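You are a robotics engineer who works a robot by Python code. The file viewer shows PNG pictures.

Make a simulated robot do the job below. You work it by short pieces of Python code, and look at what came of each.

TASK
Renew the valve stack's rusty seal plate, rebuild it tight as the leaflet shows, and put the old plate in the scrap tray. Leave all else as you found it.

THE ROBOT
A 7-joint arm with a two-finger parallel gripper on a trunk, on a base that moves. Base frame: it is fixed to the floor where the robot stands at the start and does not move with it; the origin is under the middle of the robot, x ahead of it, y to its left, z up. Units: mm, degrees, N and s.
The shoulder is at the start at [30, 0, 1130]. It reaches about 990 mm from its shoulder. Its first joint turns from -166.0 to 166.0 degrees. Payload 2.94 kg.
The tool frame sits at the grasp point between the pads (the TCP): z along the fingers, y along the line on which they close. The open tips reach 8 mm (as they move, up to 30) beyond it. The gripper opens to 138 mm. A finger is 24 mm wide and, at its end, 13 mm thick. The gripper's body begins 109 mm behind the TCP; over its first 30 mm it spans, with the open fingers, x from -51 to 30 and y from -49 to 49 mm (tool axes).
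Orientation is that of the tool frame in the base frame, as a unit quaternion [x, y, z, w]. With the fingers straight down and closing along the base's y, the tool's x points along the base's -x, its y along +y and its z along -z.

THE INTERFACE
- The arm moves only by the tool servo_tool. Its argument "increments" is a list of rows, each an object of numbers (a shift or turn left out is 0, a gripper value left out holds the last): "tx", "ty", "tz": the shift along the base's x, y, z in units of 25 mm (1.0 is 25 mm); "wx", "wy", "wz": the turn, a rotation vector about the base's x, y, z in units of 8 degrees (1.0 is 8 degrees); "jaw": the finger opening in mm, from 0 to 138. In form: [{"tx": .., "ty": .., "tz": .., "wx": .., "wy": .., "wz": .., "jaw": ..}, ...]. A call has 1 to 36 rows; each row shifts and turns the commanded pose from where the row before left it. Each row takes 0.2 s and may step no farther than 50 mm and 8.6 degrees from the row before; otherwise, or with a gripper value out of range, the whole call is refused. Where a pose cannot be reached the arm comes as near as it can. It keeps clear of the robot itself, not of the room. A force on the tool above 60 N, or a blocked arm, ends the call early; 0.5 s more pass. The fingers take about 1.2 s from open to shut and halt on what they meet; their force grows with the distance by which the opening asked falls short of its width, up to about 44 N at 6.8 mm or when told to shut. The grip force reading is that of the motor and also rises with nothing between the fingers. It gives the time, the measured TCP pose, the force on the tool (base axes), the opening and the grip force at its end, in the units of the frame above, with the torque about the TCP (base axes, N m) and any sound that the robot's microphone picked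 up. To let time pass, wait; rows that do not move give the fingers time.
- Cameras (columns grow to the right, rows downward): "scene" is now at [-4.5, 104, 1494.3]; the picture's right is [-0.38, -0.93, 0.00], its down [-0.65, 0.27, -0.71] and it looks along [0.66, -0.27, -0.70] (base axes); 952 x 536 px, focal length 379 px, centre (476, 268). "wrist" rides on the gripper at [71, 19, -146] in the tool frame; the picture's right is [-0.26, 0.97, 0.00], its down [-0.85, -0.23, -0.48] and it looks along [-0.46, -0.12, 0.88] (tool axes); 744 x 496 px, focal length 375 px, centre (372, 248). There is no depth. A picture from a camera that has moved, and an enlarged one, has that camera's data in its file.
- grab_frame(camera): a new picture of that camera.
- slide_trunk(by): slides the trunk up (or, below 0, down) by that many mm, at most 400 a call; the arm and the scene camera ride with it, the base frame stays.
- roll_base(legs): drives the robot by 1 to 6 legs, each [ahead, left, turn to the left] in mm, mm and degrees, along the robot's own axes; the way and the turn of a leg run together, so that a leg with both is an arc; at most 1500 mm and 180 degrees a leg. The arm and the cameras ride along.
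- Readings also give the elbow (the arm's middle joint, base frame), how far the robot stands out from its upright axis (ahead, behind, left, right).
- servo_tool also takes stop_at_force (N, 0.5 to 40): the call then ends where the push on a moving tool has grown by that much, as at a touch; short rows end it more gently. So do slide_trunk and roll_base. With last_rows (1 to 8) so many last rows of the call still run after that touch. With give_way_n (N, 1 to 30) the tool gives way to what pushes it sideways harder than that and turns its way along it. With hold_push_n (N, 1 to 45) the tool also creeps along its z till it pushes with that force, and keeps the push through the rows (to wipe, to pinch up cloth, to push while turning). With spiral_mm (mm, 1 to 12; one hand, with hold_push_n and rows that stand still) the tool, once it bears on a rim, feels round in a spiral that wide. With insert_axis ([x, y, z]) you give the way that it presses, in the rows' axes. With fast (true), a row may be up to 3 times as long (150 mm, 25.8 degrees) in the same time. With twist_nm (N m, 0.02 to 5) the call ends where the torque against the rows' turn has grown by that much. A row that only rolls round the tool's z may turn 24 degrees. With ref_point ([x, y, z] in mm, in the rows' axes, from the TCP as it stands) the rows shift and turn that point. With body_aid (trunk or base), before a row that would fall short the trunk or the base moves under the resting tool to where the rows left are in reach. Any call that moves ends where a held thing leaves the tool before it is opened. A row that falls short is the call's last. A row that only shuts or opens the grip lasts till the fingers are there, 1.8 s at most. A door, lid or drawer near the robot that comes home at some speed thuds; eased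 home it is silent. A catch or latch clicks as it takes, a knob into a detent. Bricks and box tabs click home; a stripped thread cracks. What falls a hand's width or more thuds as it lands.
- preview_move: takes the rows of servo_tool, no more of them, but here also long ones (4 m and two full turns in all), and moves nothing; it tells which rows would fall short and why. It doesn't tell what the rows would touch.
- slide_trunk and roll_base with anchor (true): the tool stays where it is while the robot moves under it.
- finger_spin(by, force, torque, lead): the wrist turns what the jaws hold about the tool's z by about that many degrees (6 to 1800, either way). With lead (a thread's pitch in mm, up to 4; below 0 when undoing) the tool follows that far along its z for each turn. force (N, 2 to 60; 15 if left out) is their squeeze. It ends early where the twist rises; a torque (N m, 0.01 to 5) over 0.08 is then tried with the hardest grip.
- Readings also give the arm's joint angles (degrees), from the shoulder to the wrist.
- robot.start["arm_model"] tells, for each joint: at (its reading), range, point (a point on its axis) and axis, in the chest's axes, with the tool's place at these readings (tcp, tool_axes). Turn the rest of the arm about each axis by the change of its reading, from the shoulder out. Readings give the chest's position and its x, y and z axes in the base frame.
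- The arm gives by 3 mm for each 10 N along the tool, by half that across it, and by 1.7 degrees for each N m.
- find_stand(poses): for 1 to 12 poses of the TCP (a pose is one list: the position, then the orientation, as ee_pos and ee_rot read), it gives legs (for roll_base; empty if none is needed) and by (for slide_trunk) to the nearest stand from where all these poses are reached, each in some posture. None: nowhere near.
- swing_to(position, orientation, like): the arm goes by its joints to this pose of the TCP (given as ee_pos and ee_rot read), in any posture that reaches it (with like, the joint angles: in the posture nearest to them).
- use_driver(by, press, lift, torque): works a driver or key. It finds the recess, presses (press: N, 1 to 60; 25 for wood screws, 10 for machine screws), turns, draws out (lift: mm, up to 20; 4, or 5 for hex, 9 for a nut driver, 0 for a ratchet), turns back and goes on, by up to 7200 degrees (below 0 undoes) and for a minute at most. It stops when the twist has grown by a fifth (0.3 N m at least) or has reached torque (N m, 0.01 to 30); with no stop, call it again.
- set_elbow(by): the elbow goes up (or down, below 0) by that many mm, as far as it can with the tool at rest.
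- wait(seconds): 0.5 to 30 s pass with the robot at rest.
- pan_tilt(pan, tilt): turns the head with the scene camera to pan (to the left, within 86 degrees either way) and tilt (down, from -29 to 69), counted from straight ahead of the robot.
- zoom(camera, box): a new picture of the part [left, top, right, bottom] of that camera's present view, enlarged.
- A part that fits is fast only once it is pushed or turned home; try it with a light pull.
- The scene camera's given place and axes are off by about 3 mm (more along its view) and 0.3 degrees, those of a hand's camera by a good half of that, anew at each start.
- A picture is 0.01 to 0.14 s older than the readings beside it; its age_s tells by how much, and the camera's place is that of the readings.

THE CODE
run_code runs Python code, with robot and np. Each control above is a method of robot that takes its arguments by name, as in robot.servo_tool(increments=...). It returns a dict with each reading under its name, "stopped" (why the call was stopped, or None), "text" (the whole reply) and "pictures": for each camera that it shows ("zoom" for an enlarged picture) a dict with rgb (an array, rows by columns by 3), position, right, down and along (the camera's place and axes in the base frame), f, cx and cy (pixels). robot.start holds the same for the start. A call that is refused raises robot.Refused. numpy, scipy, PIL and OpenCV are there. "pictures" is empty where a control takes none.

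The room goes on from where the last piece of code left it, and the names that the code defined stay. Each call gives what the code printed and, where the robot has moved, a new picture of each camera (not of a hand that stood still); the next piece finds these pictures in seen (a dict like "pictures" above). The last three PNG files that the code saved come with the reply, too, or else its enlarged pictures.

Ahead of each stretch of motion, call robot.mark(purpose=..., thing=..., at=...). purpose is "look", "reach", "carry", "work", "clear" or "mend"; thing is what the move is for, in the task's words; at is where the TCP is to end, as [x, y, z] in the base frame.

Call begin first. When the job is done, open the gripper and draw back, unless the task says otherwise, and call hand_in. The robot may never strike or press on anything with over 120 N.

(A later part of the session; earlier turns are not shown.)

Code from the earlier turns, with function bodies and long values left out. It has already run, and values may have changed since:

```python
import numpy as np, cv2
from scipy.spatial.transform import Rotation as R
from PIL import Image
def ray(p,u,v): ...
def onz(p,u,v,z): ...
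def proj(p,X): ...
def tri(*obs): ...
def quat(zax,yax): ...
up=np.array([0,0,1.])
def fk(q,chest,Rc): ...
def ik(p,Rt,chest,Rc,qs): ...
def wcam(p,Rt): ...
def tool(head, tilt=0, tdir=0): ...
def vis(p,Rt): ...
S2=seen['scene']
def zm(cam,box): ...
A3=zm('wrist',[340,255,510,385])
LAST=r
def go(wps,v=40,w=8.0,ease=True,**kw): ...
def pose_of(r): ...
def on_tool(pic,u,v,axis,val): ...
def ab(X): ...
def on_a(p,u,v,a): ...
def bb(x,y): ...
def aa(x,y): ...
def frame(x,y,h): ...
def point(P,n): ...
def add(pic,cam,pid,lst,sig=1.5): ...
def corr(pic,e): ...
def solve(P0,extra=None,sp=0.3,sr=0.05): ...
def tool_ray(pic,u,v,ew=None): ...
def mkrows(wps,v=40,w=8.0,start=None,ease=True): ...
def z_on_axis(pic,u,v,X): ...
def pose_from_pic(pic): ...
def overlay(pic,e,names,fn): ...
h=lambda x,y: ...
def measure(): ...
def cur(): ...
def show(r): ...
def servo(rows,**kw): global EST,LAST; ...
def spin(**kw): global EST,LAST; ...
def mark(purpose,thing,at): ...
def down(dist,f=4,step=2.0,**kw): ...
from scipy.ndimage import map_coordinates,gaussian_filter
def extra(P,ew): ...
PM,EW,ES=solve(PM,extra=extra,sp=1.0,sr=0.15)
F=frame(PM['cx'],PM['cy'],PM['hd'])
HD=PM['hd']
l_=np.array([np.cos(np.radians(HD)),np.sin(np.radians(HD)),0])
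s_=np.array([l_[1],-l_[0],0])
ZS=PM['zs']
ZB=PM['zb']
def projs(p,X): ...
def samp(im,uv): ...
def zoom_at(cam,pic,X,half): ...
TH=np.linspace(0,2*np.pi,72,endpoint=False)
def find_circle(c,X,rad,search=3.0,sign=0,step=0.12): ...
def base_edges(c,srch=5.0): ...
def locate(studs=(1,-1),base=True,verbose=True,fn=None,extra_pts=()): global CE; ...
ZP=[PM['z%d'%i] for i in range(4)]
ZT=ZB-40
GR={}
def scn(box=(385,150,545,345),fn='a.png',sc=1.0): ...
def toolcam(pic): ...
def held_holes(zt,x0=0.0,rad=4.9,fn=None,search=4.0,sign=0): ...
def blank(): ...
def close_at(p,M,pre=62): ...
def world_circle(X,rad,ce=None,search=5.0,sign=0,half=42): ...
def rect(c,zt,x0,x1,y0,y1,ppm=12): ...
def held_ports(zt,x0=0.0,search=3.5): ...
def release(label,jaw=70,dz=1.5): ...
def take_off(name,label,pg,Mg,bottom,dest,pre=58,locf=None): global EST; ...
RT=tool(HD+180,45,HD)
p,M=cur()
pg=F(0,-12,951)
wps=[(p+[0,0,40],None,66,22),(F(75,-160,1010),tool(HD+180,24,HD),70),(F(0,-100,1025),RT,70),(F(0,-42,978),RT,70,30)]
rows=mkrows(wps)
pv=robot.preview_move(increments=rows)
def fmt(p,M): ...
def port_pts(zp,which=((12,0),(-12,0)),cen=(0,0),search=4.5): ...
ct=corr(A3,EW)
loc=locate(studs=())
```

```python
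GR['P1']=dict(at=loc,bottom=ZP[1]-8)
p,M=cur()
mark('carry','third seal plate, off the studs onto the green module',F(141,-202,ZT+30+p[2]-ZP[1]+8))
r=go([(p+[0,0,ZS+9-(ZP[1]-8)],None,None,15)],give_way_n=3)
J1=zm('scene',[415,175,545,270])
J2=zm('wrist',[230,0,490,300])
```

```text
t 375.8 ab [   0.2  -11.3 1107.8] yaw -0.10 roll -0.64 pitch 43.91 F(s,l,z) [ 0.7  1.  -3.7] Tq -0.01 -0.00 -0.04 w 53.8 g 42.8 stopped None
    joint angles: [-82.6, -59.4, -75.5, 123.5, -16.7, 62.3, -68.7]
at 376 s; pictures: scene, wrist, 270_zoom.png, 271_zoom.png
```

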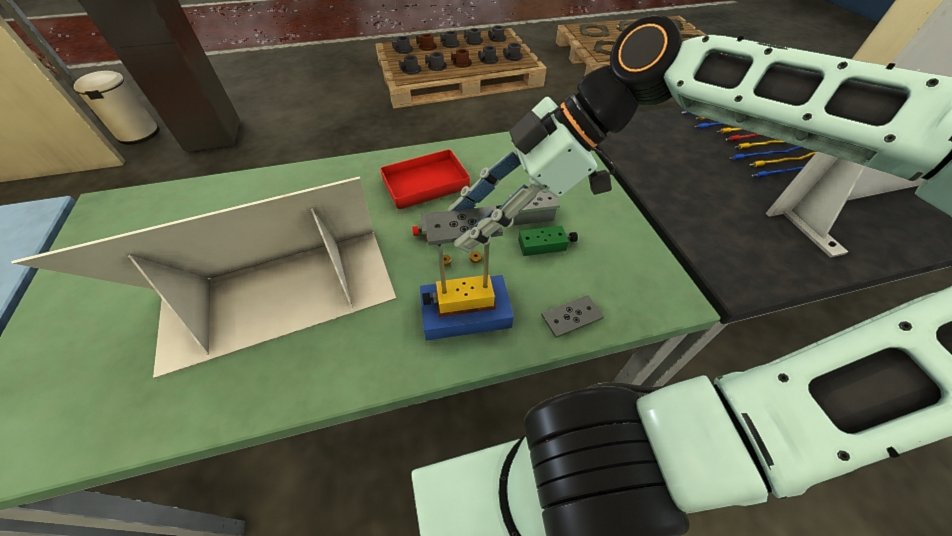

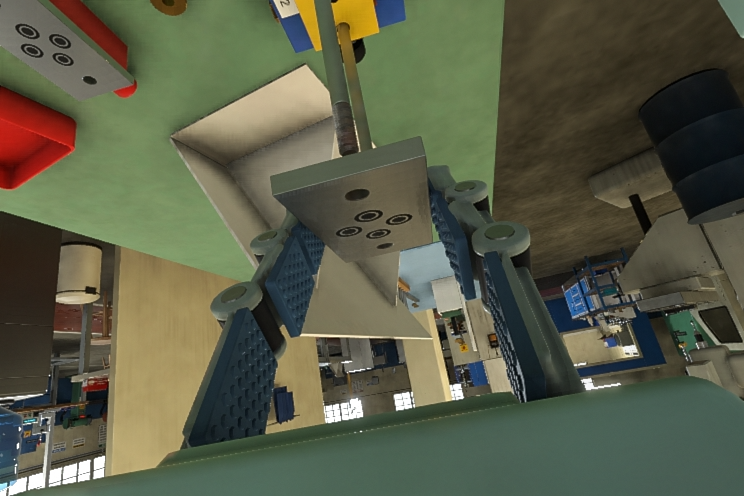

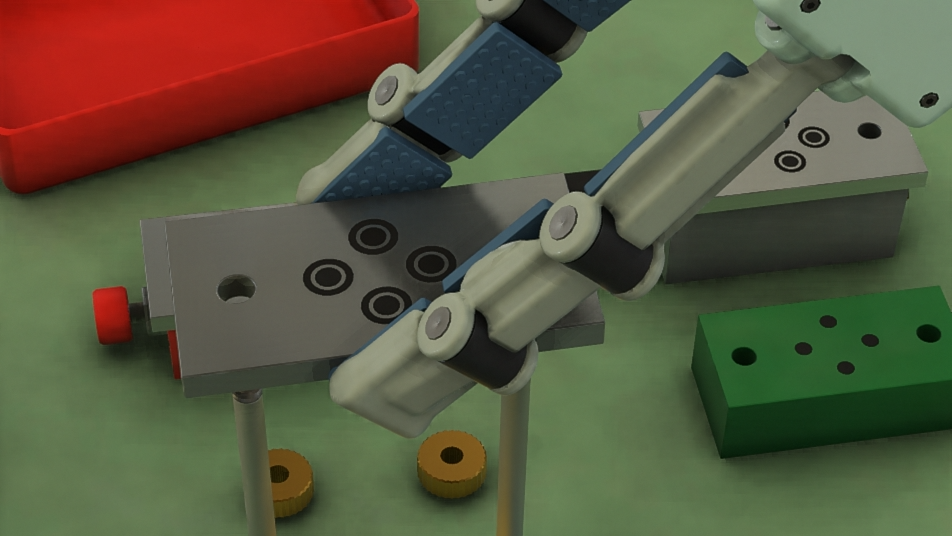

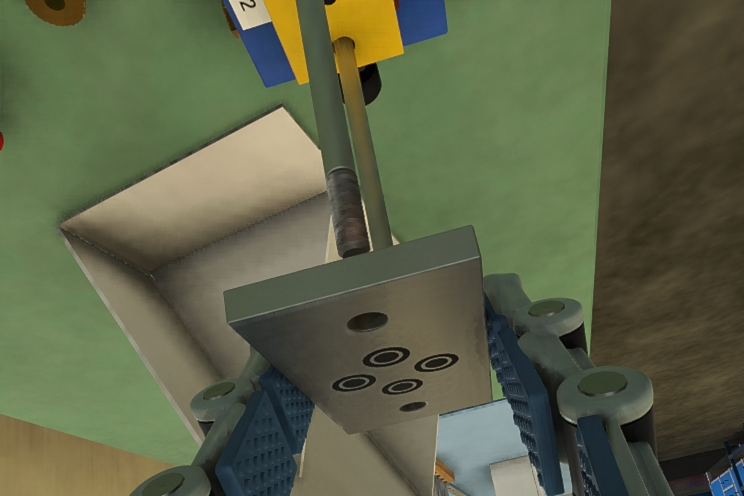

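```python
def stud_line(c,k,z0,z1,zh,search=3.5):
    """sideways offset of stud k's axis in picture c, carried up to height zh"""
    im=gaussian_filter(c['rgb'].astype(float),(0.7,0.7,0));H,W=im.shape[:2]
    X0=F(0,36*k,0);v=X0-c['position'];v[2]=0;v/=np.linalg.norm(v);n=np.array([-v[1],v[0],0])
    zs=np.arange(z0,z1,1.5);t=np.arange(-search-6,search+6.01,0.05)
    P=X0+zs[:,None,None]*up+t[None,:,None]*n
    uv=projs(c,P.reshape(-1,3)).reshape(len(zs),len(t),2)
    ok=(uv[...,0].min(1)>1)&(uv[...,0].max(1)<W-2)&(uv[...,1].min(1)>1)&(uv[...,1].max(1)<H-2)
    zs=zs[ok];col=samp(im,uv[ok]);mm=np.linalg.norm(F(0,36*k,zs.mean())-c['position'])/c['f'];d=max(2,int(round(mm/0.05)))
    g=np.zeros(col.shape[:2]);g[:,d:-d]=np.sqrt(np.linalg.norm(col[:,2*d:]-col[:,:-2*d],axis=-1))
    best=(-1,)
    for rad in (3.85,3.95,4.05):
      for sl in np.arange(-0.008,0.0081,0.002):
        for o in np.arange(-search,search,0.05):
            cen=o+sl*(zs-zs.mean());i1=np.round((cen-rad-t[0])/0.05).astype(int);i2=np.round((cen+rad-t[0])/0.05).astype(int)
            a,b=g[np.arange(len(zs)),i1].mean(),g[np.arange(len(zs)),i2].mean();sc=np.sqrt(a*b)-abs(sl)*10
            if sc>best[0]: best=(sc,o,sl,rad)
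    sc,o,sl,rad=best
    off=o+0.5*sl*(zh-zs.mean())
    im2=c['rgb'].copy()
    for e in (-rad,rad):
        for q in projs(c,X0+zs[::3,None]*up+((o+sl*(zs[::3]-zs.mean()))+e)[:,None]*n): cv2.circle(im2,(int(round(q[0])),int(round(q[1]))),1,(255,0,255),-1)
    return off,n,(round(sc,1),round(sl,3),rad,len(zs)),im2
def draw_circ(im,c,X,rad):
    for q in projs(c,X+rad*np.c_[np.cos(TH),np.sin(TH),0*TH])[::4]: cv2.circle(im,(int(round(q[0])),int(round(q[1]))),1,(0,255,255),-1)
def align_tilted(Xc,kind,zlow,fn='a.png',search=3.5):
    """Xc: guessed centre of the held part's top face. Gives the part's offset (a,b,yaw) from the studs."""
    zt=Xc[2];W=robot.grab_frame(camera='wrist')['pictures']['wrist'];S=robot.grab_frame(camera='scene')['pictures']['scene']
    cW=corr(W,EW);cS=corr(S,ES);rows=[];rhs=[];ims=[]
    def box(c,pts,m=10):
        uv=projs(c,pts);H,Wd=c['rgb'].shape[:2];return [*np.clip(uv.min(0)-m,0,None),*np.minimum(uv.max(0)+m,[Wd,H])]
    # scene camera
    zs_=corr(zm('scene',box(cS,[F(0,50,zt+15),F(0,50,zlow),F(0,-45,zlow),F(0,-45,zt+15)],6)),ES)
    feats=[((0,13),6.3),((12,0),6.3)] if kind=='plate' else [((0,36),4.75)]
    Xs=[]
    oL,nL,iL,im=stud_line(zs_,1,zlow,1050,zt);oR,nR,iR,_=stud_line(zs_,-1,zlow,1040,zt)
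    for (a,b),rad in feats:
        uv,X,sc=find_circle(zs_,Xc+a*s_+b*l_,rad,search=search+1.5,sign=1);draw_circ(im,zs_,X,rad)
        w=(b+36)/72;n=w*nL+(1-w)*nR;n/=np.linalg.norm(n)
        v=F(a,b,0)-zs_['position'];v[2]=0;v/=np.linalg.norm(v);n=np.array([-v[1],v[0],0])
        d=(X-F(a,b,zt))@n-(w*oL+(1-w)*oR);print('   scene',(a,b),'d %.2f'%d,'score %.0f'%sc,'at',ab(X))
        rows.append([n@s_,n@l_,np.radians(1)*(-b*(n@s_)+a*(n@l_))]);rhs.append(d)
    print('   scene studs %.2f %.2f'%(oL,oR),iL,iR);ims.append(im)
    # wrist camera
    zw=corr(zm('wrist',box(cW,[F(30,-52,zt),F(-30,-52,zt),F(0,52,zt),F(0,-36,1005),F(0,36,960)],8)),EW)
    oR,nR,iR,im=stud_line(zw,-1,1005,1057,zt)
    print('   wrist stud %.2f'%oR,iR)
    feats=[((0,-13),6.3),((0,13),6.3),((12,0),6.3),((-12,0),6.3)] if kind=='plate' else [((0,-36),4.75),((0,36),4.75)]
    for (a,b),rad in feats:
        uv,X,sc=find_circle(zw,Xc+a*s_+b*l_,rad,search=search+2.5,sign=1,step=0.2);draw_circ(im,zw,X,rad)
        v=F(a,b,0)-zw['position'];v[2]=0;v/=np.linalg.norm(v);n=np.array([-v[1],v[0],0])
        d=(X-F(a,b,zt))@n-oR;print('   wrist',(a,b),'d %.2f'%d,'score %.0f'%sc,'at',ab(X))
        rows.append([n@s_,n@l_,np.radians(1)*(-b*(n@s_)+a*(n@l_))]);rhs.append(d)
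    ims.append(im)
    y=cur()[1][:,1];yaw=np.degrees(np.arctan2(-(y@l_),-(y@s_)))
    A=np.array(rows+[[0,0,0.15/0.2]]);B=np.array(rhs+[yaw*0.15/0.2]);x=np.linalg.lstsq(A,B,rcond=None)[0]
    print('   part offset a %.2f b %.2f yaw %.2f'%tuple(x),'res',np.round(A@x-B,2).tolist())
    hh=min(i.shape[0] for i in ims);Image.fromarray(np.hstack([i[:hh] for i in ims])).save(fn)
    return x
def part_top(name,ztop):
    pg,Mg=GR[name]['at'];loc_=Mg.T@(F(0,0,ztop)-pg);p,M=cur();return p+M@loc_
Xc=part_top('P1',ZP[1]);print(ab(Xc))
x=align_tilted(Xc,'plate',960)
```

```text
[   0.5    0.1 1099.1]
   scene (0, 13) d -0.57 score 25 at [  -1.5   12.7 1099.1]
   scene (12, 0) d -0.54 score 25 at [  11.    -0.4 1099.1]
   scene studs 0.25 -0.20 (np.float64(5.0), np.float64(0.0), 3.95, 60) (np.float64(5.3), np.float64(-0.002), 3.85, 54)
   wrist stud 0.05 (np.float64(8.5), np.float64(0.0), 3.85, 35)
   wrist (0, -13) d 0.16 score 25 at [   0.1  -10.5 1099.1]
   wrist (0, 13) d 0.12 score 25 at [  -0.    14.3 1099.1]
   wrist (12, 0) d 0.15 score 25 at [  12.2    2.3 1099.1]
   wrist (-12, 0) d 0.14 score 25 at [ -12.1    1.6 1099.1]
   part offset a -0.20 b -0.52 yaw -0.09 res [0.03, -0.02, -0.0, 0.01, -0.05, 0.04, 0.01]
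at 376 s; pictures: a.png
```

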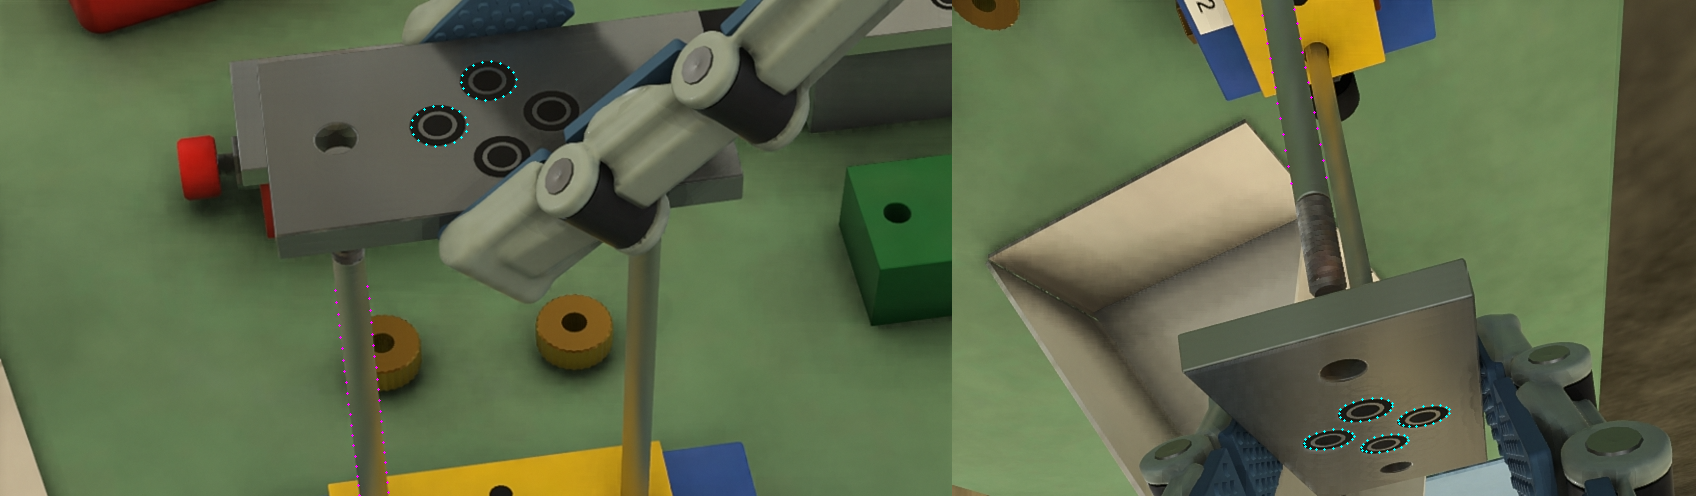

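```python
def scene_circle(X,rad,search=4.0,sign=1,half=22):
    S=robot.grab_frame(camera='scene')['pictures']['scene'];z=corr(zoom_at('scene',corr(S,ES),X,45),ES)
    uv,Xs,sc=find_circle(z,X,rad,search=search,sign=sign,step=0.25);print('   scene circle',ab(Xs),'score %.1f'%sc);return Xs
X1=scene_circle(F(141.3,-190.4+36,ZT+30),4.75);X2=scene_circle(F(141.3,-190.4-36,ZT+30),4.75)
ag,bg=141.3,-190.4
Mg=GR['P1']['at'][1];zt=ZT+1.5+30+GR['P1']['at'][0][2]-(ZP[1]-8)
wps=[(F(8,-13,1123),None,None,20),(F(75,-65,1120),Mg,None),(F(ag-6,bg,990),None,None),(F(ag,bg-11.6,zt+19),None,None,25)]
rows=mkrows(wps,v=38);pv=robot.preview_move(increments=rows);print(pv['text'])
r=servo(rows);print(LAST['elbow'])
z=scn((500,190,640,290),sc=0.8)
```

```text
scene circle [ 140.7 -154.2  886.8] score 25.0
   scene circle [ 140.8 -226.4  886.8] score 25.0
every row is in reach
   meas-pred [ 0.7  0.9 -1.2] [-0.05, -0.14, -0.01]
t 378.8 ab [ 141.7 -201.5  923.2] yaw 0.17 roll -0.10 pitch 45.11 F(s,l,z) [ 0.5 -0.3 -3.5] Tq -0.07 0.02 -0.02 w 53.8 g 43.0 stopped None
    joint angles: [-103.2, -72.4, -114.0, 82.8, -20.6, 73.3, -102.5]
[265.4, -271.6, 1227.9]
at 379 s; pictures: scene, wrist, a.png
```

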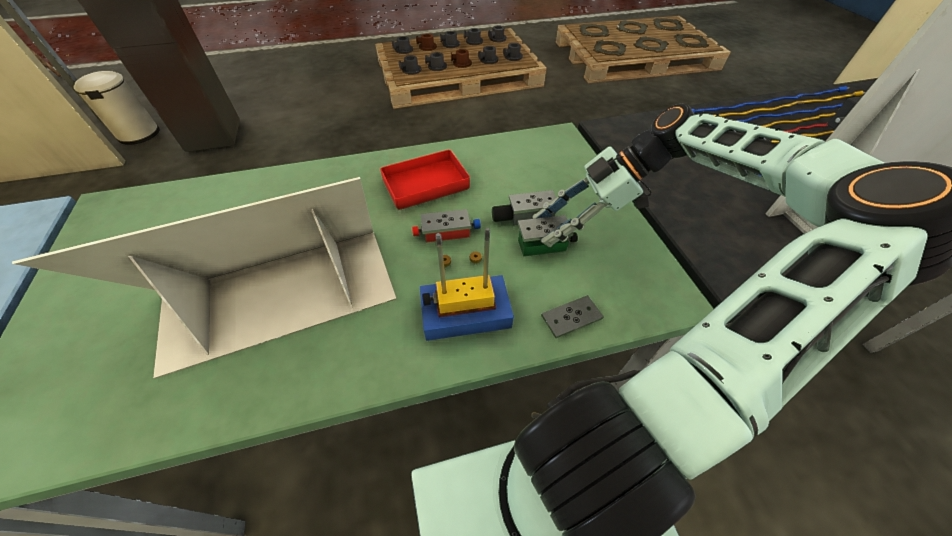

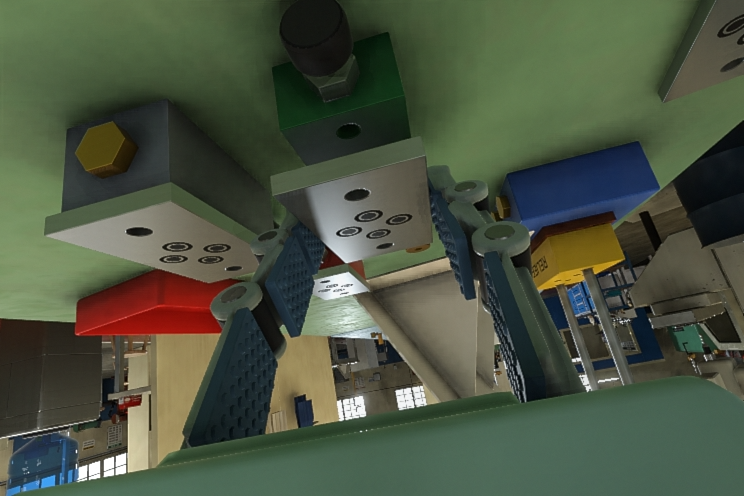

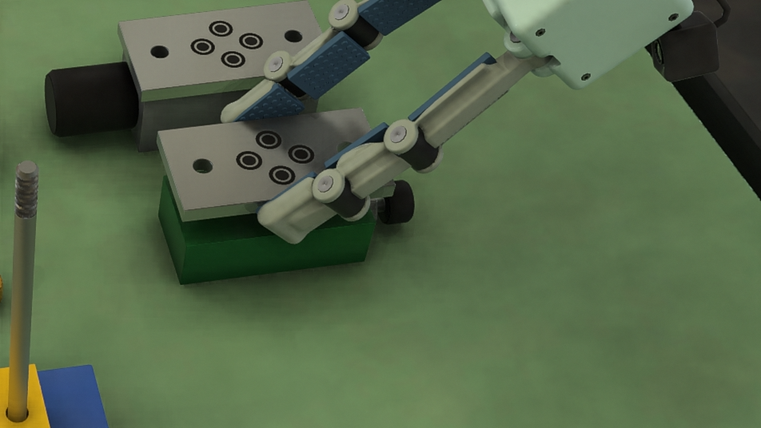

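```python
r=down(28,f=3.5,step=3.0)
GR['P1']['put']=cur()
assert abs(cur()[0][2]-zt)<3.5
release('third seal plate',jaw=66,dz=0.8)
p,M=cur()
pg=F(0,-11,939.5)
wps=[(p+[0,0,30]-10*l_,None,66,20),(F(95,-165,985),RT,66),(F(15,-125,1005),RT,66),(F(0,-70,985),RT,66),(F(0,-25,952),RT,66,25)]
rows=mkrows(wps);pv=robot.preview_move(increments=rows);print(pv['text'])
mark('reach','yellow module',pg)
r=servo(rows)
loc=locate(studs=());blank()
```

```text
t 381.0 ab [ 142.3 -201.3  904.4] yaw 0.14 roll -0.18 pitch 45.03 F(s,l,z) [-0.2 -0.1 -2.7] Tq -0.01 0.02 -0.03 w 53.8 g 43.0 stopped stopped in row 8: the force on the tool changed by as much as was asked; the commanded pose now lies on the row's line, as far along as the tool got
    joint angles: [-103.4, -74.2, -114.9, 82.7, -21.8, 72.2, -103.1]
    stopped in row 8: the force on the tool changed by as much as was asked; the commanded pose now lies on the row's line, as far along as the tool got
   meas-pred [-1.6 -0.  -0.1] [0.1, 0.12, 0.06]
t 381.9 ab [ 141.5 -201.3  903.5] yaw 0.17 roll -0.12 pitch 45.08 F(s,l,z) [ 0.  -0.8  0.2] Tq 0.04 -0.01 -0.01 w 66.4 g 0.1 stopped None
    joint angles: [-103.3, -74.3, -114.9, 82.7, -21.9, 72.2, -103.2]
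every row is in reach
   meas-pred [-0.1 -0.1  0.8] [0.16, 0.12, 0.1]
t 384.5 ab [ -0.  -25.1 952.4] yaw 0.05 roll 0.06 pitch 45.08 F(s,l,z) [-0.6  0.4 -0.5] Tq -0.03 0.01 0.01 w 65.8 g 0.1 stopped None
    joint angles: [-90.0, -58.1, -105.1, 129.2, -16.3, 44.8, -90.6]
   pic pose  ab [ -0.3 -25.4 952.3] yaw 0.04 roll 0.12 pitch 45.13
   located   ab [ -0.4 -26.  951.7] yaw 0.07 roll 0.10 pitch 45.09 {'R': (0, 0.0), 'L': (7, 0.0), 'rear': (55, -0.01), 'front': (17, -0.02)} []
at 384 s; pictures: scene, wrist
```

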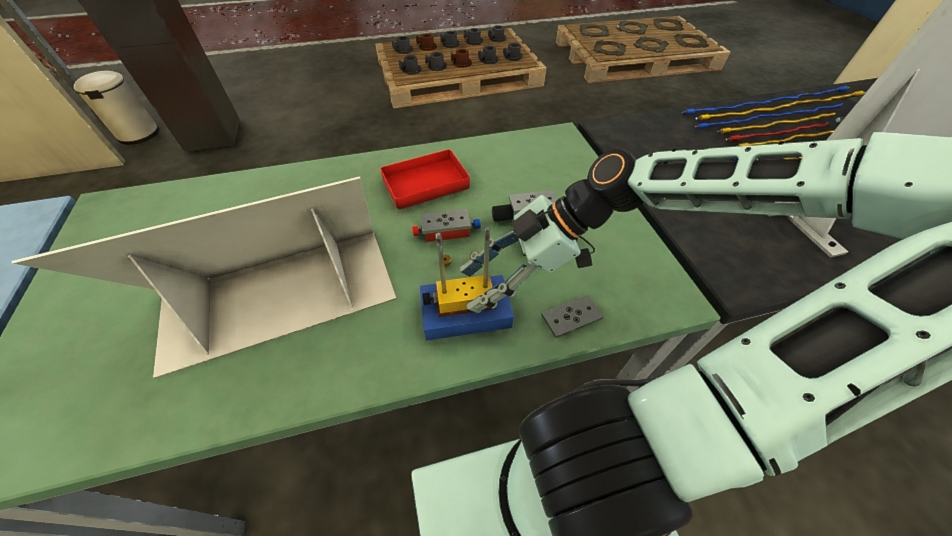

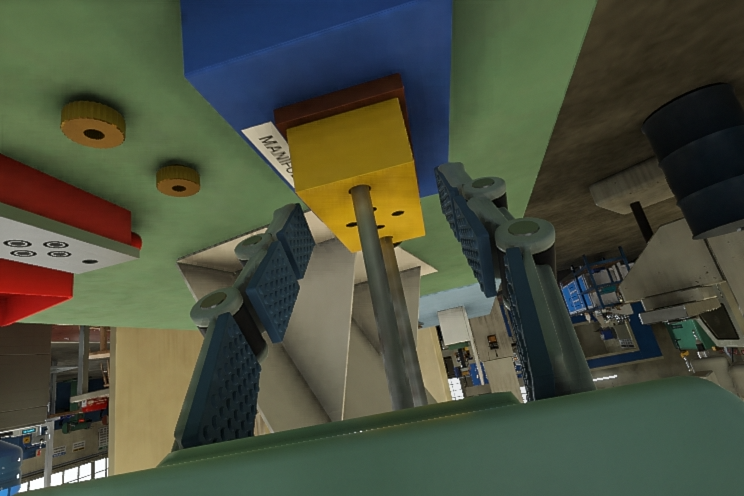

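```python
EST=loc
r=servo(mkrows([(F(0,-11,939.5),RT,60)],v=10)+[dict(jaw=0),dict()])
loc=locate(studs=());EST=loc
GR['yellow']=dict(at=loc,bottom=ZP[0])
assert 45<r['width']<50
p,M=cur()
mark('carry','yellow module, off the studs to the table',F(54,-201,ZT+p[2]-ZP[0]))
r=servo([dict(tz=0.12),dict(tz=0.2)])
p2,M=cur()
r=go([(p2+[0,0,ZS+12-ZP[0]-8],None,None,16)],give_way_n=3)
Xc=part_top('yellow',ZP[1]-8);print(ab(Xc))
x=align_tilted(Xc,'module',930)
```

```text
meas-pred [-0.5  0.1  1.2] [0.31, 0.16, 0.01]
t 386.5 ab [ -0.2 -10.9 940.1] yaw 0.00 roll 0.08 pitch 45.16 F(s,l,z) [-0.  -0.5  0.4] Tq -0.27 0.17 -0.02 w 47.9 g 43.3 stopped None
    joint angles: [-92.7, -58.8, -106.9, 130.3, -17.3, 41.4, -89.5]
   pic pose  ab [ -0.6 -11.1 940.2] yaw -0.05 roll 0.19 pitch 45.30
   located   ab [  0.3 -11.2 939.5] yaw -0.03 roll 0.18 pitch 45.29 {'R': (0, 0.0), 'L': (0, 0.0), 'rear': (55, 0.01), 'front': (17, 0.01)} []
   meas-pred [-0.1  2.3 -2.1] [-0.4, -0.11, 0.25]
t 387.3 ab [  0.3 -10.1 946.4] yaw 0.09 roll 0.12 pitch 45.09 F(s,l,z) [ 0.3 -1.4 -8.5] Tq -0.12 0.03 -0.02 w 47.9 g 43.9 stopped None
    joint angles: [-92.4, -58.0, -105.8, 130.3, -16.9, 41.9, -89.0]
t 390.3 ab [   1.   -10.6 1129.2] yaw 0.21 roll 0.11 pitch 44.23 F(s,l,z) [-0.   0.1 -8. ] Tq -0.14 0.01 -0.04 w 47.9 g 43.3 stopped None
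    joint angles: [-79.4, -47.9, -78.0, 121.0, -3.2, 63.4, -80.0]
[   0.6    0.6 1124.3]
   scene (0, 36) d -0.09 score 25 at [  -0.4   36.2 1124.3]
   scene studs 0.26 -0.04 (np.float64(5.7), np.float64(-0.002), 3.85, 80) (np.float64(6.1), np.float64(-0.002), 3.85, 74)
   wrist stud 0.30 (np.float64(6.0), np.float64(0.0), 3.85, 20)
   wrist (0, -36) d -0.63 score 25 at [   0.8  -32.7 1124.3]
   wrist (0, 36) d -0.83 score 25 at [   0.5   36.1 1124.3]
   part offset a 0.72 b -0.10 yaw -0.01 res [0.0, -0.1, 0.1, -0.16]
at 390 s; pictures: scene, wrist, a.png
```

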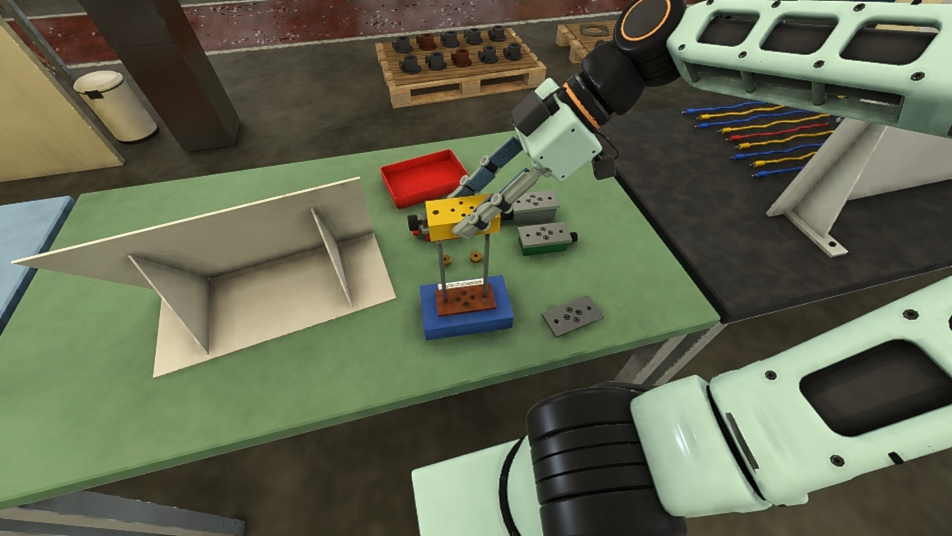

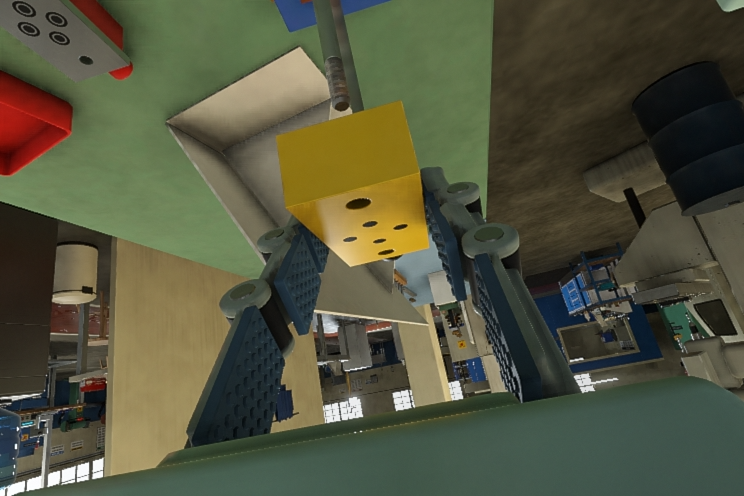

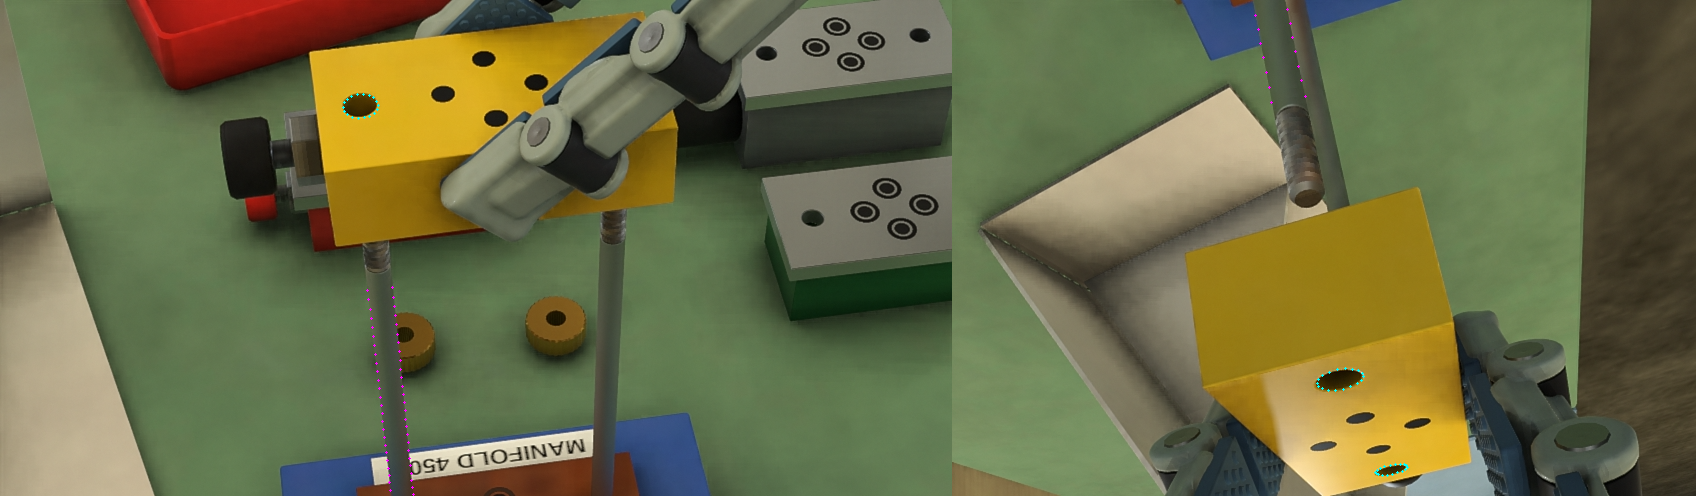

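```python
Mg=GR['yellow']['at'][1];zt=ZT+1.5+GR['yellow']['at'][0][2]-ZP[0]
wps=[(F(48,-75,1127),Mg,None),(F(54,-188,1010),None,None),(F(54,-201,zt+8),None,None,28)]
rows=mkrows(wps,v=38);pv=robot.preview_move(increments=rows);print(pv['text'])
r=servo(rows)
r=down(16,f=7,step=2.5)
GR['yellow']['put']=cur();print(zt,LAST['elbow'])
z=scn((410,215,650,350),sc=0.9)
```

```text
every row is in reach
   meas-pred [ 0.5 -0.1 -3. ] [-0.14, -0.09, -0.33]
t 393.1 ab [  54.2 -201.   899.4] yaw -0.19 roll 0.14 pitch 45.23 F(s,l,z) [-0.5 -0.4 -8.2] Tq -0.12 0.02 -0.03 w 47.9 g 42.9 stopped None
    joint angles: [-90.1, -71.1, -114.2, 100.0, -23.7, 66.5, -103.9]
t 394.8 ab [  55.  -202.6  891.9] yaw -0.35 roll 0.16 pitch 45.32 F(s,l,z) [ 0.2 -0.2 -6.4] Tq -0.04 0.01 0.02 w 47.9 g 43.2 stopped stopped in row 6: the force on the tool changed by as much as was asked; the commanded pose now lies on the row's line, as far along as the tool got
    joint angles: [-90.2, -71.8, -114.6, 99.8, -24.2, 66.4, -104.1]
    stopped in row 6: the force on the tool changed by as much as was asked; the commanded pose now lies on the row's line, as far along as the tool got
892.8940976278745 [188.8, -258.4, 1230.3]
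at 395 s; pictures: scene, wrist, a.png
```

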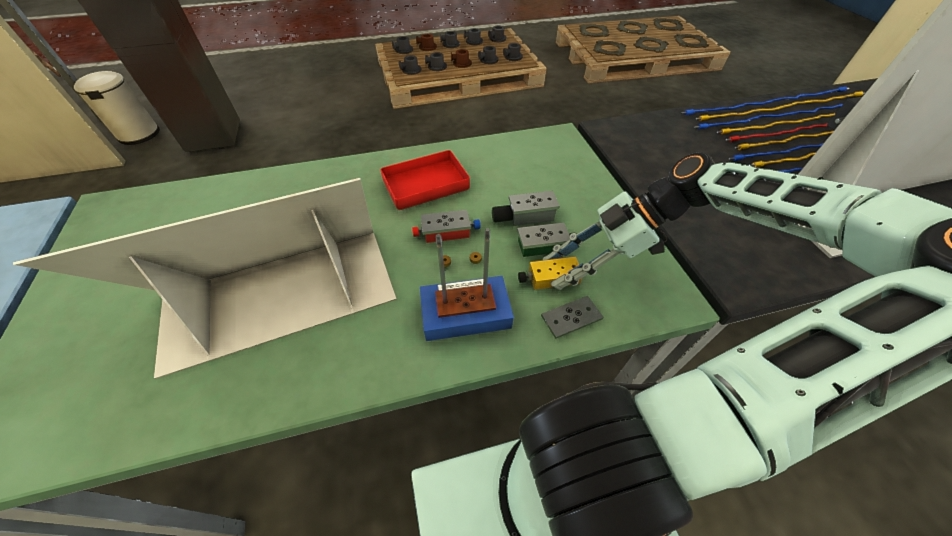

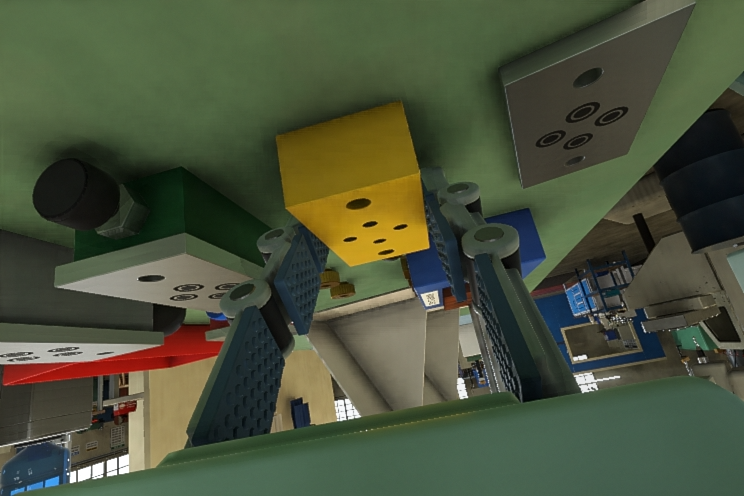

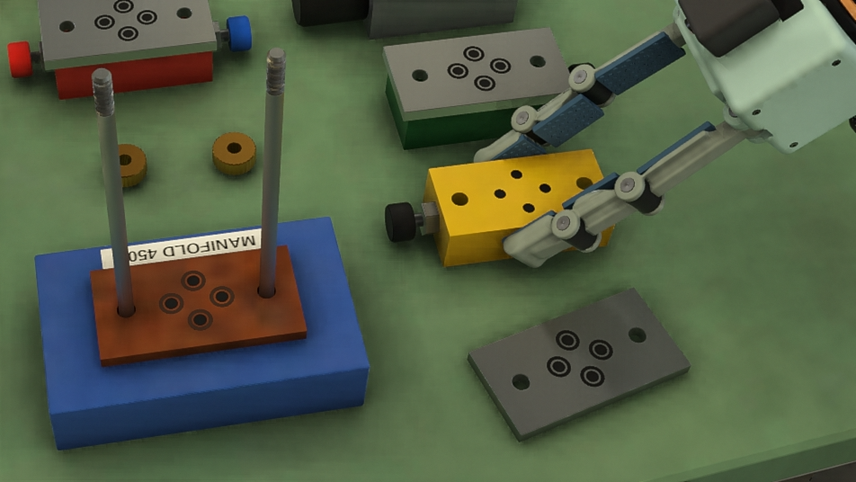

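```python
release('yellow module',jaw=64)
p,M=cur()
pg=F(0,-12,927)
wps=[(p+[0,0,38]-8*l_,None,64,20),(F(25,-150,975),RT,66),(F(0,-105,985),RT,66),(F(0,-60,972),RT,66),(F(0,-13,935),RT,64,25)]
rows=mkrows(wps);pv=robot.preview_move(increments=rows);print(pv['text'])
mark('reach','rusty seal plate',pg)
r=servo(rows)
loc=locate(studs=(),extra_pts=port_pts(ZP[0]))
K1=zm('scene',[370,140,480,215]);Image.fromarray(K1['rgb']).save('b.png')
z=scn((415,250,545,345),sc=0.9)
```

```text
meas-pred [-2.   1.7 -0.5] [-0.1, -0.03, -0.02]
t 396.0 ab [  54.1 -201.7  890.2] yaw -0.36 roll 0.15 pitch 45.27 F(s,l,z) [-0.5 -0.1  0. ] Tq 0.03 0.00 -0.03 w 64.3 g 0.1 stopped None
    joint angles: [-90.3, -72.0, -114.8, 100.0, -24.4, 66.1, -104.1]
every row is in reach
   meas-pred [-0.4  0.8 -0.7] [0.19, -0.18, 0.1]
t 398.6 ab [ -0.2 -12.6 934.7] yaw 0.05 roll -0.09 pitch 45.10 F(s,l,z) [ 0.5 -0.1  0.8] Tq -0.03 -0.01 0.01 w 64.3 g 0.1 stopped None
    joint angles: [-92.9, -60.6, -107.8, 130.3, -20.0, 40.8, -88.6]
   port [1. 5. 0.] 11.5
   port [0.1 5.  0. ] 9.8
   pic pose  ab [ -0.4 -12.5 934.4] yaw 0.02 roll -0.23 pitch 45.17
   base only ab [ -0.2 -12.7 933.1] yaw 0.05 roll -0.23 pitch 45.17
   located   ab [ -0.4 -13.9 932.7] yaw 0.17 roll -0.31 pitch 44.99 {'R': (0, 0.0), 'L': (0, 0.0), 'rear': (45, 0.02), 'front': (18, -0.13)} [0.4, 0.0, -0.01, -0.04]
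at 399 s; pictures: scene, wrist, b.png, a.png
```

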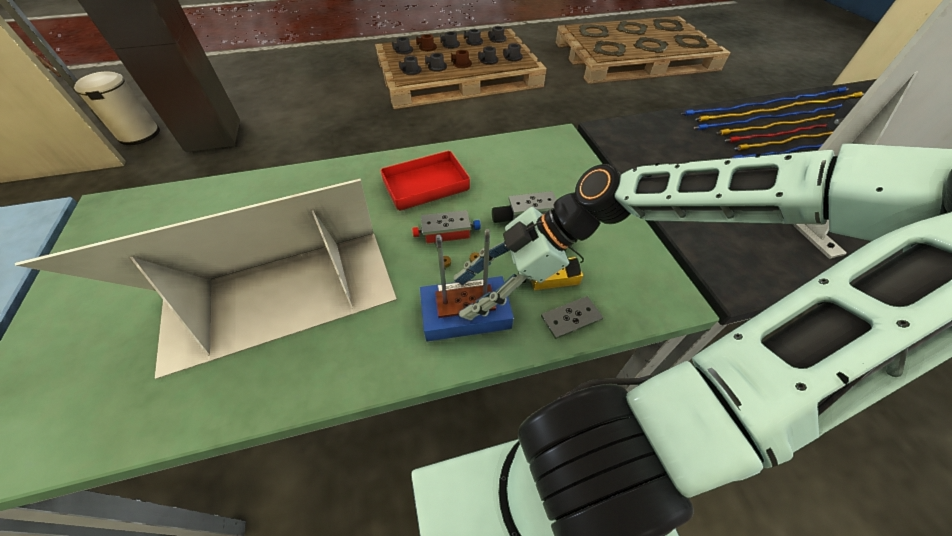

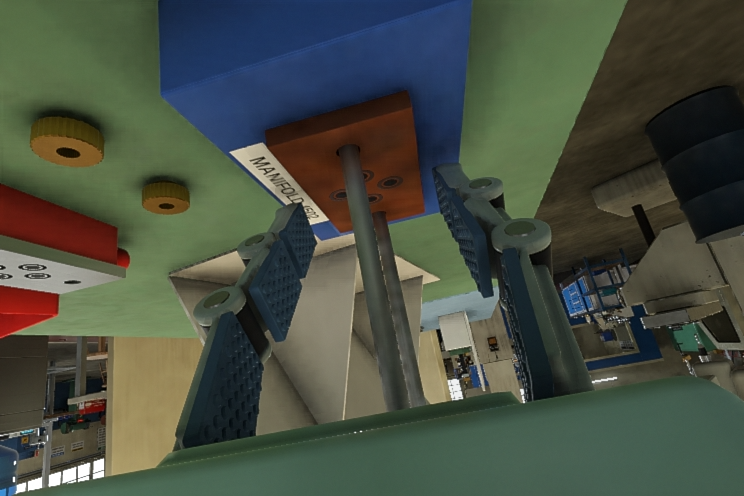

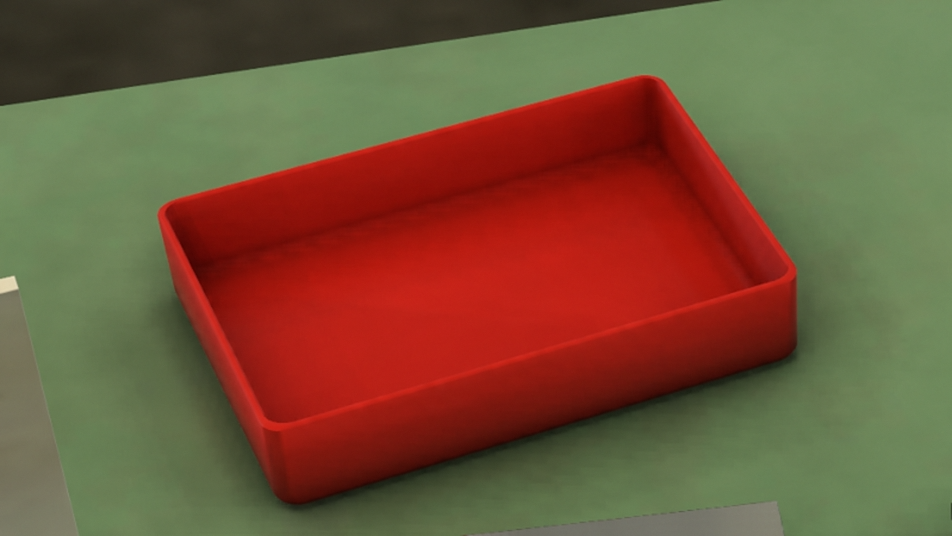

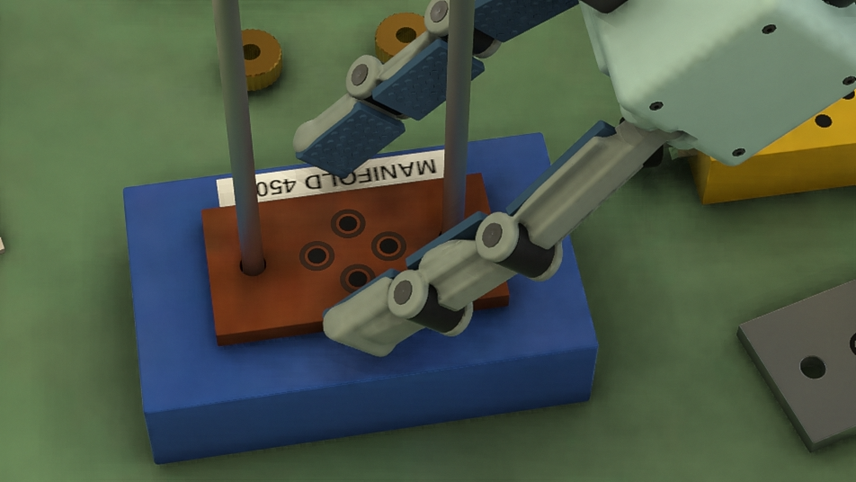

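```python
cs=corr(K1,ES);ct=corr(A3,EW)
rim=[tri((cs,*a),(ct,*b)) for a,b in [((796,268),(101,262)),((271,431),(555,96)),((160,210),(646,326)),((651,75),(229,466))]]
print([(ab(x),e) for x,e in rim])
r=servo([dict(tz=-2/25,jaw=60)]*7,stop_at_force=3)
touch_base=cur()
assert r['stopped']
r=servo([dict(tz=1.1/25),dict(jaw=0),dict()])
loc=locate(studs=());EST=loc
GR['old']=dict(at=loc,bottom=ZB)
z=scn((430,265,520,330),sc=0.9)
```

```text
[(array([352.8, -62.1, 895.6]), [1.2, 1.2]), (array([307.6, 117.8, 889.5]), [1.6, 1.6]), (array([423.4, 150. , 893.1]), [0.4, 0.4]), (array([474.9, -28.4, 892.2]), [0.2, 0.2])]
t 400.2 ab [ -0.1 -11.5 927.4] yaw 0.12 roll -0.08 pitch 45.19 F(s,l,z) [0.6 0.4 0.9] Tq -0.01 -0.02 0.00 w 59.8 g 0.1 stopped stopped in row 5: the force on the tool changed by as much as was asked; the commanded pose now lies on the row's line, as far along as the tool got
    joint angles: [-93.3, -61.1, -108.7, 130.3, -20.6, 40.3, -88.7]
    stopped in row 5: the force on the tool changed by as much as was asked; the commanded pose now lies on the row's line, as far along as the tool got
   meas-pred [-0.2 -1.2  1.6] [-0.07, 0.01, 0.03]
t 401.6 ab [ -0.2 -12.1 929.3] yaw 0.13 roll -0.07 pitch 45.16 F(s,l,z) [ 0.   0.2 -0.4] Tq 0.09 0.01 0.02 w 54.1 g 43.1 stopped None
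    joint angles: [-93.2, -61.0, -108.5, 130.3, -20.5, 40.4, -88.7]
   pic pose  ab [ -0.5 -12.7 930.3] yaw 0.09 roll -0.06 pitch 45.08
   located   ab [ -0.3 -13.  928.5] yaw 0.10 roll -0.06 pitch 45.07 {'R': (0, 0.0), 'L': (0, 0.0), 'rear': (45, 0.01), 'front': (18, 0.01)} []
at 402 s; pictures: scene, wrist, a.png
```

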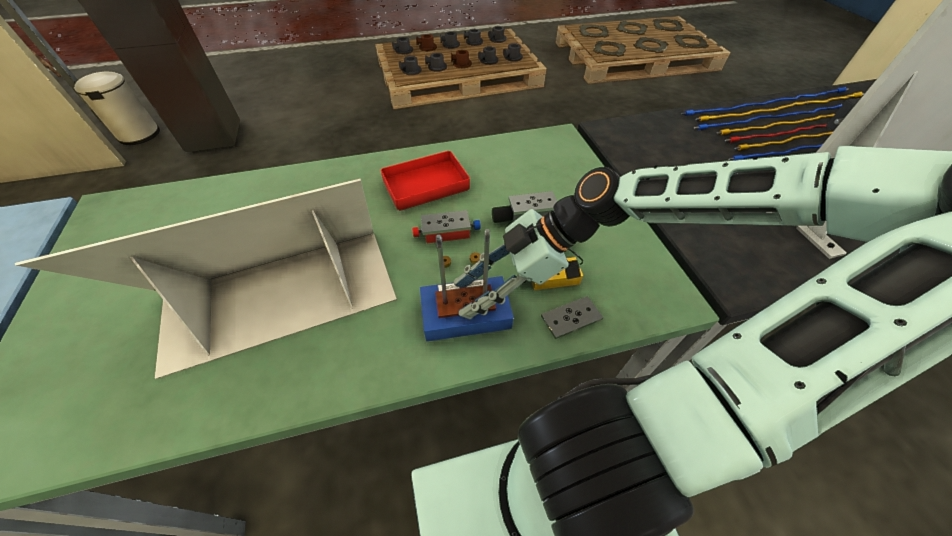

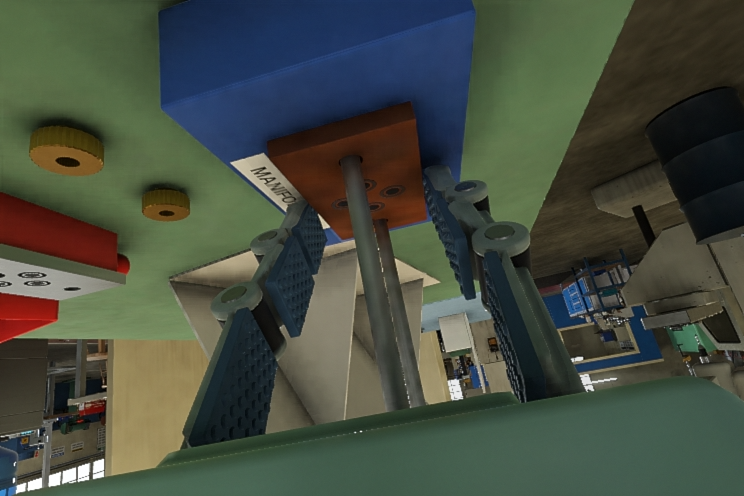

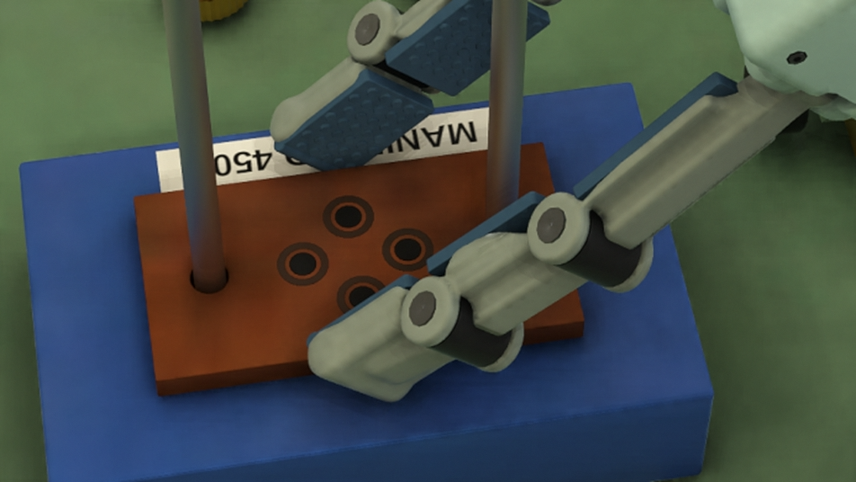

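```python
Wa=seen['wrist']['rgb'].copy()
mark('carry','rusty seal plate, off the studs into the scrap tray',F(378,42,892))
r=servo([dict(tz=0.1),dict(tz=0.16),dict(tz=0.16)])
Wb=robot.grab_frame(camera='wrist')['pictures']['wrist']['rgb']
def rustmask(im):
    im=im.astype(int);return ((im[...,0]>1.7*im[...,1])&(im[...,0]>50)&(im[...,0]<150))[90:250,255:440]
def rc(im):
    m=rustmask(im);ys,xs=np.nonzero(m);return np.array([xs.mean(),ys.mean(),m.sum()/100])
print(rc(Wa),rc(Wb))
if np.abs(rc(Wa)-rc(Wb))[:2].max()<2.5 and r['width']>52:
    p2,M=cur()
    r=go([(p2+[0,0,ZS+12-ZB-10.5],None,None,14)],give_way_n=2)
    Wc=robot.grab_frame(camera='wrist')['pictures']['wrist']['rgb'];print(rc(Wc))
z=scn((410,180,540,280),sc=0.9)
```

```text
meas-pred [-0.2  0.4  0.6] [-0.02, -0.04, 0.09]
t 402.6 ab [ -0.4 -12.8 939.3] yaw 0.15 roll -0.09 pitch 45.06 F(s,l,z) [ 0.  -0.8 -3.9] Tq -0.06 -0.02 0.00 w 54.1 g 42.9 stopped None
    joint angles: [-92.5, -60.1, -106.8, 130.3, -19.7, 41.3, -88.1]
[106.2  84.2  91.8] [103.3  78.  107.7]
at 403 s; pictures: scene, wrist, a.png
```

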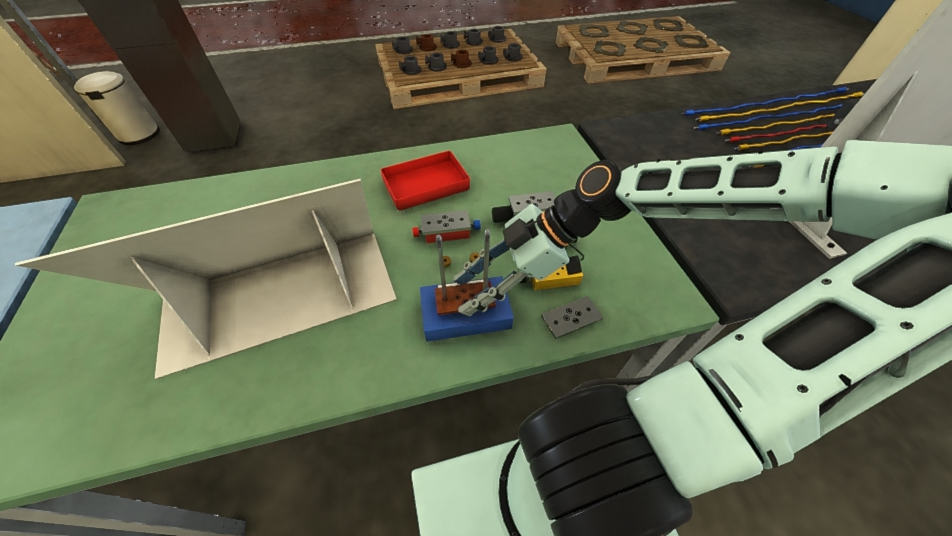

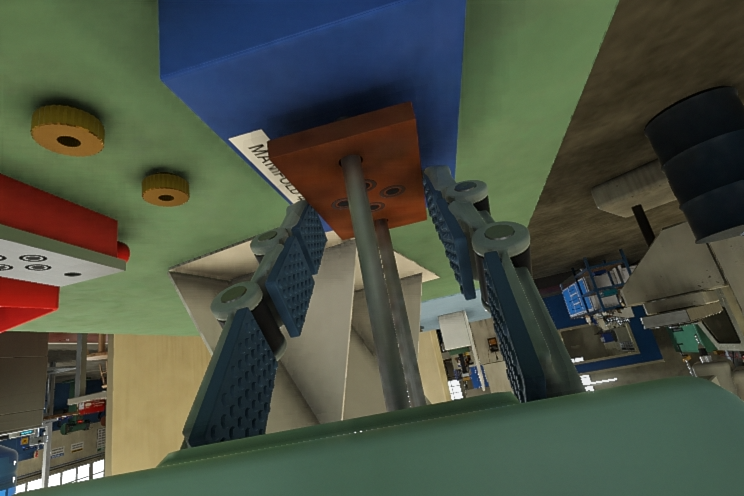

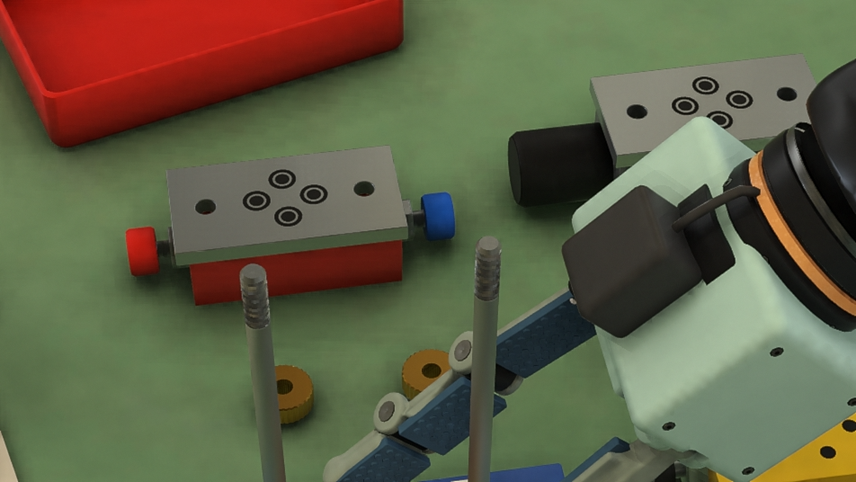

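```python
p2,M=cur()
r=go([(p2+[0,0,ZS+12-ZB-10.5],None,None,14)],give_way_n=2)
z=scn((410,180,540,280),sc=0.8)
PSI=-74.7
Mg=GR['old']['at'][1]
def yawed(M,psi): return R.from_euler('z',psi,degrees=True).as_matrix()@M
lp=R.from_euler('z',PSI,degrees=True).apply(l_)
ptray=F(389.3,44.6,ZT+2.5+GR['old']['at'][0][2]-ZB)-13*lp
print(ab(ptray))
wps=[(F(70,-8,1126),yawed(Mg,-8),None),(F(300,25,1050),yawed(Mg,-58),None),(ptray+[0,0,75],yawed(Mg,PSI),None),(ptray+[0,0,42],None,None,20)]
rows=mkrows(wps,v=36);pv=robot.preview_move(increments=rows);print(len(rows),pv['text'])
```

```text
t 406.1 ab [   0.4  -12.5 1123.8] yaw 0.08 roll -0.09 pitch 45.07 F(s,l,z) [ 0.1 -0.4 -2.6] Tq -0.04 0.00 -0.01 w 54.1 g 43.0 stopped None
    joint angles: [-79.9, -50.2, -78.7, 121.9, -5.0, 62.4, -79.4]
[376.8  41.2 891. ]
15 every row is in reach
at 406 s; pictures: scene, wrist, a.png
```

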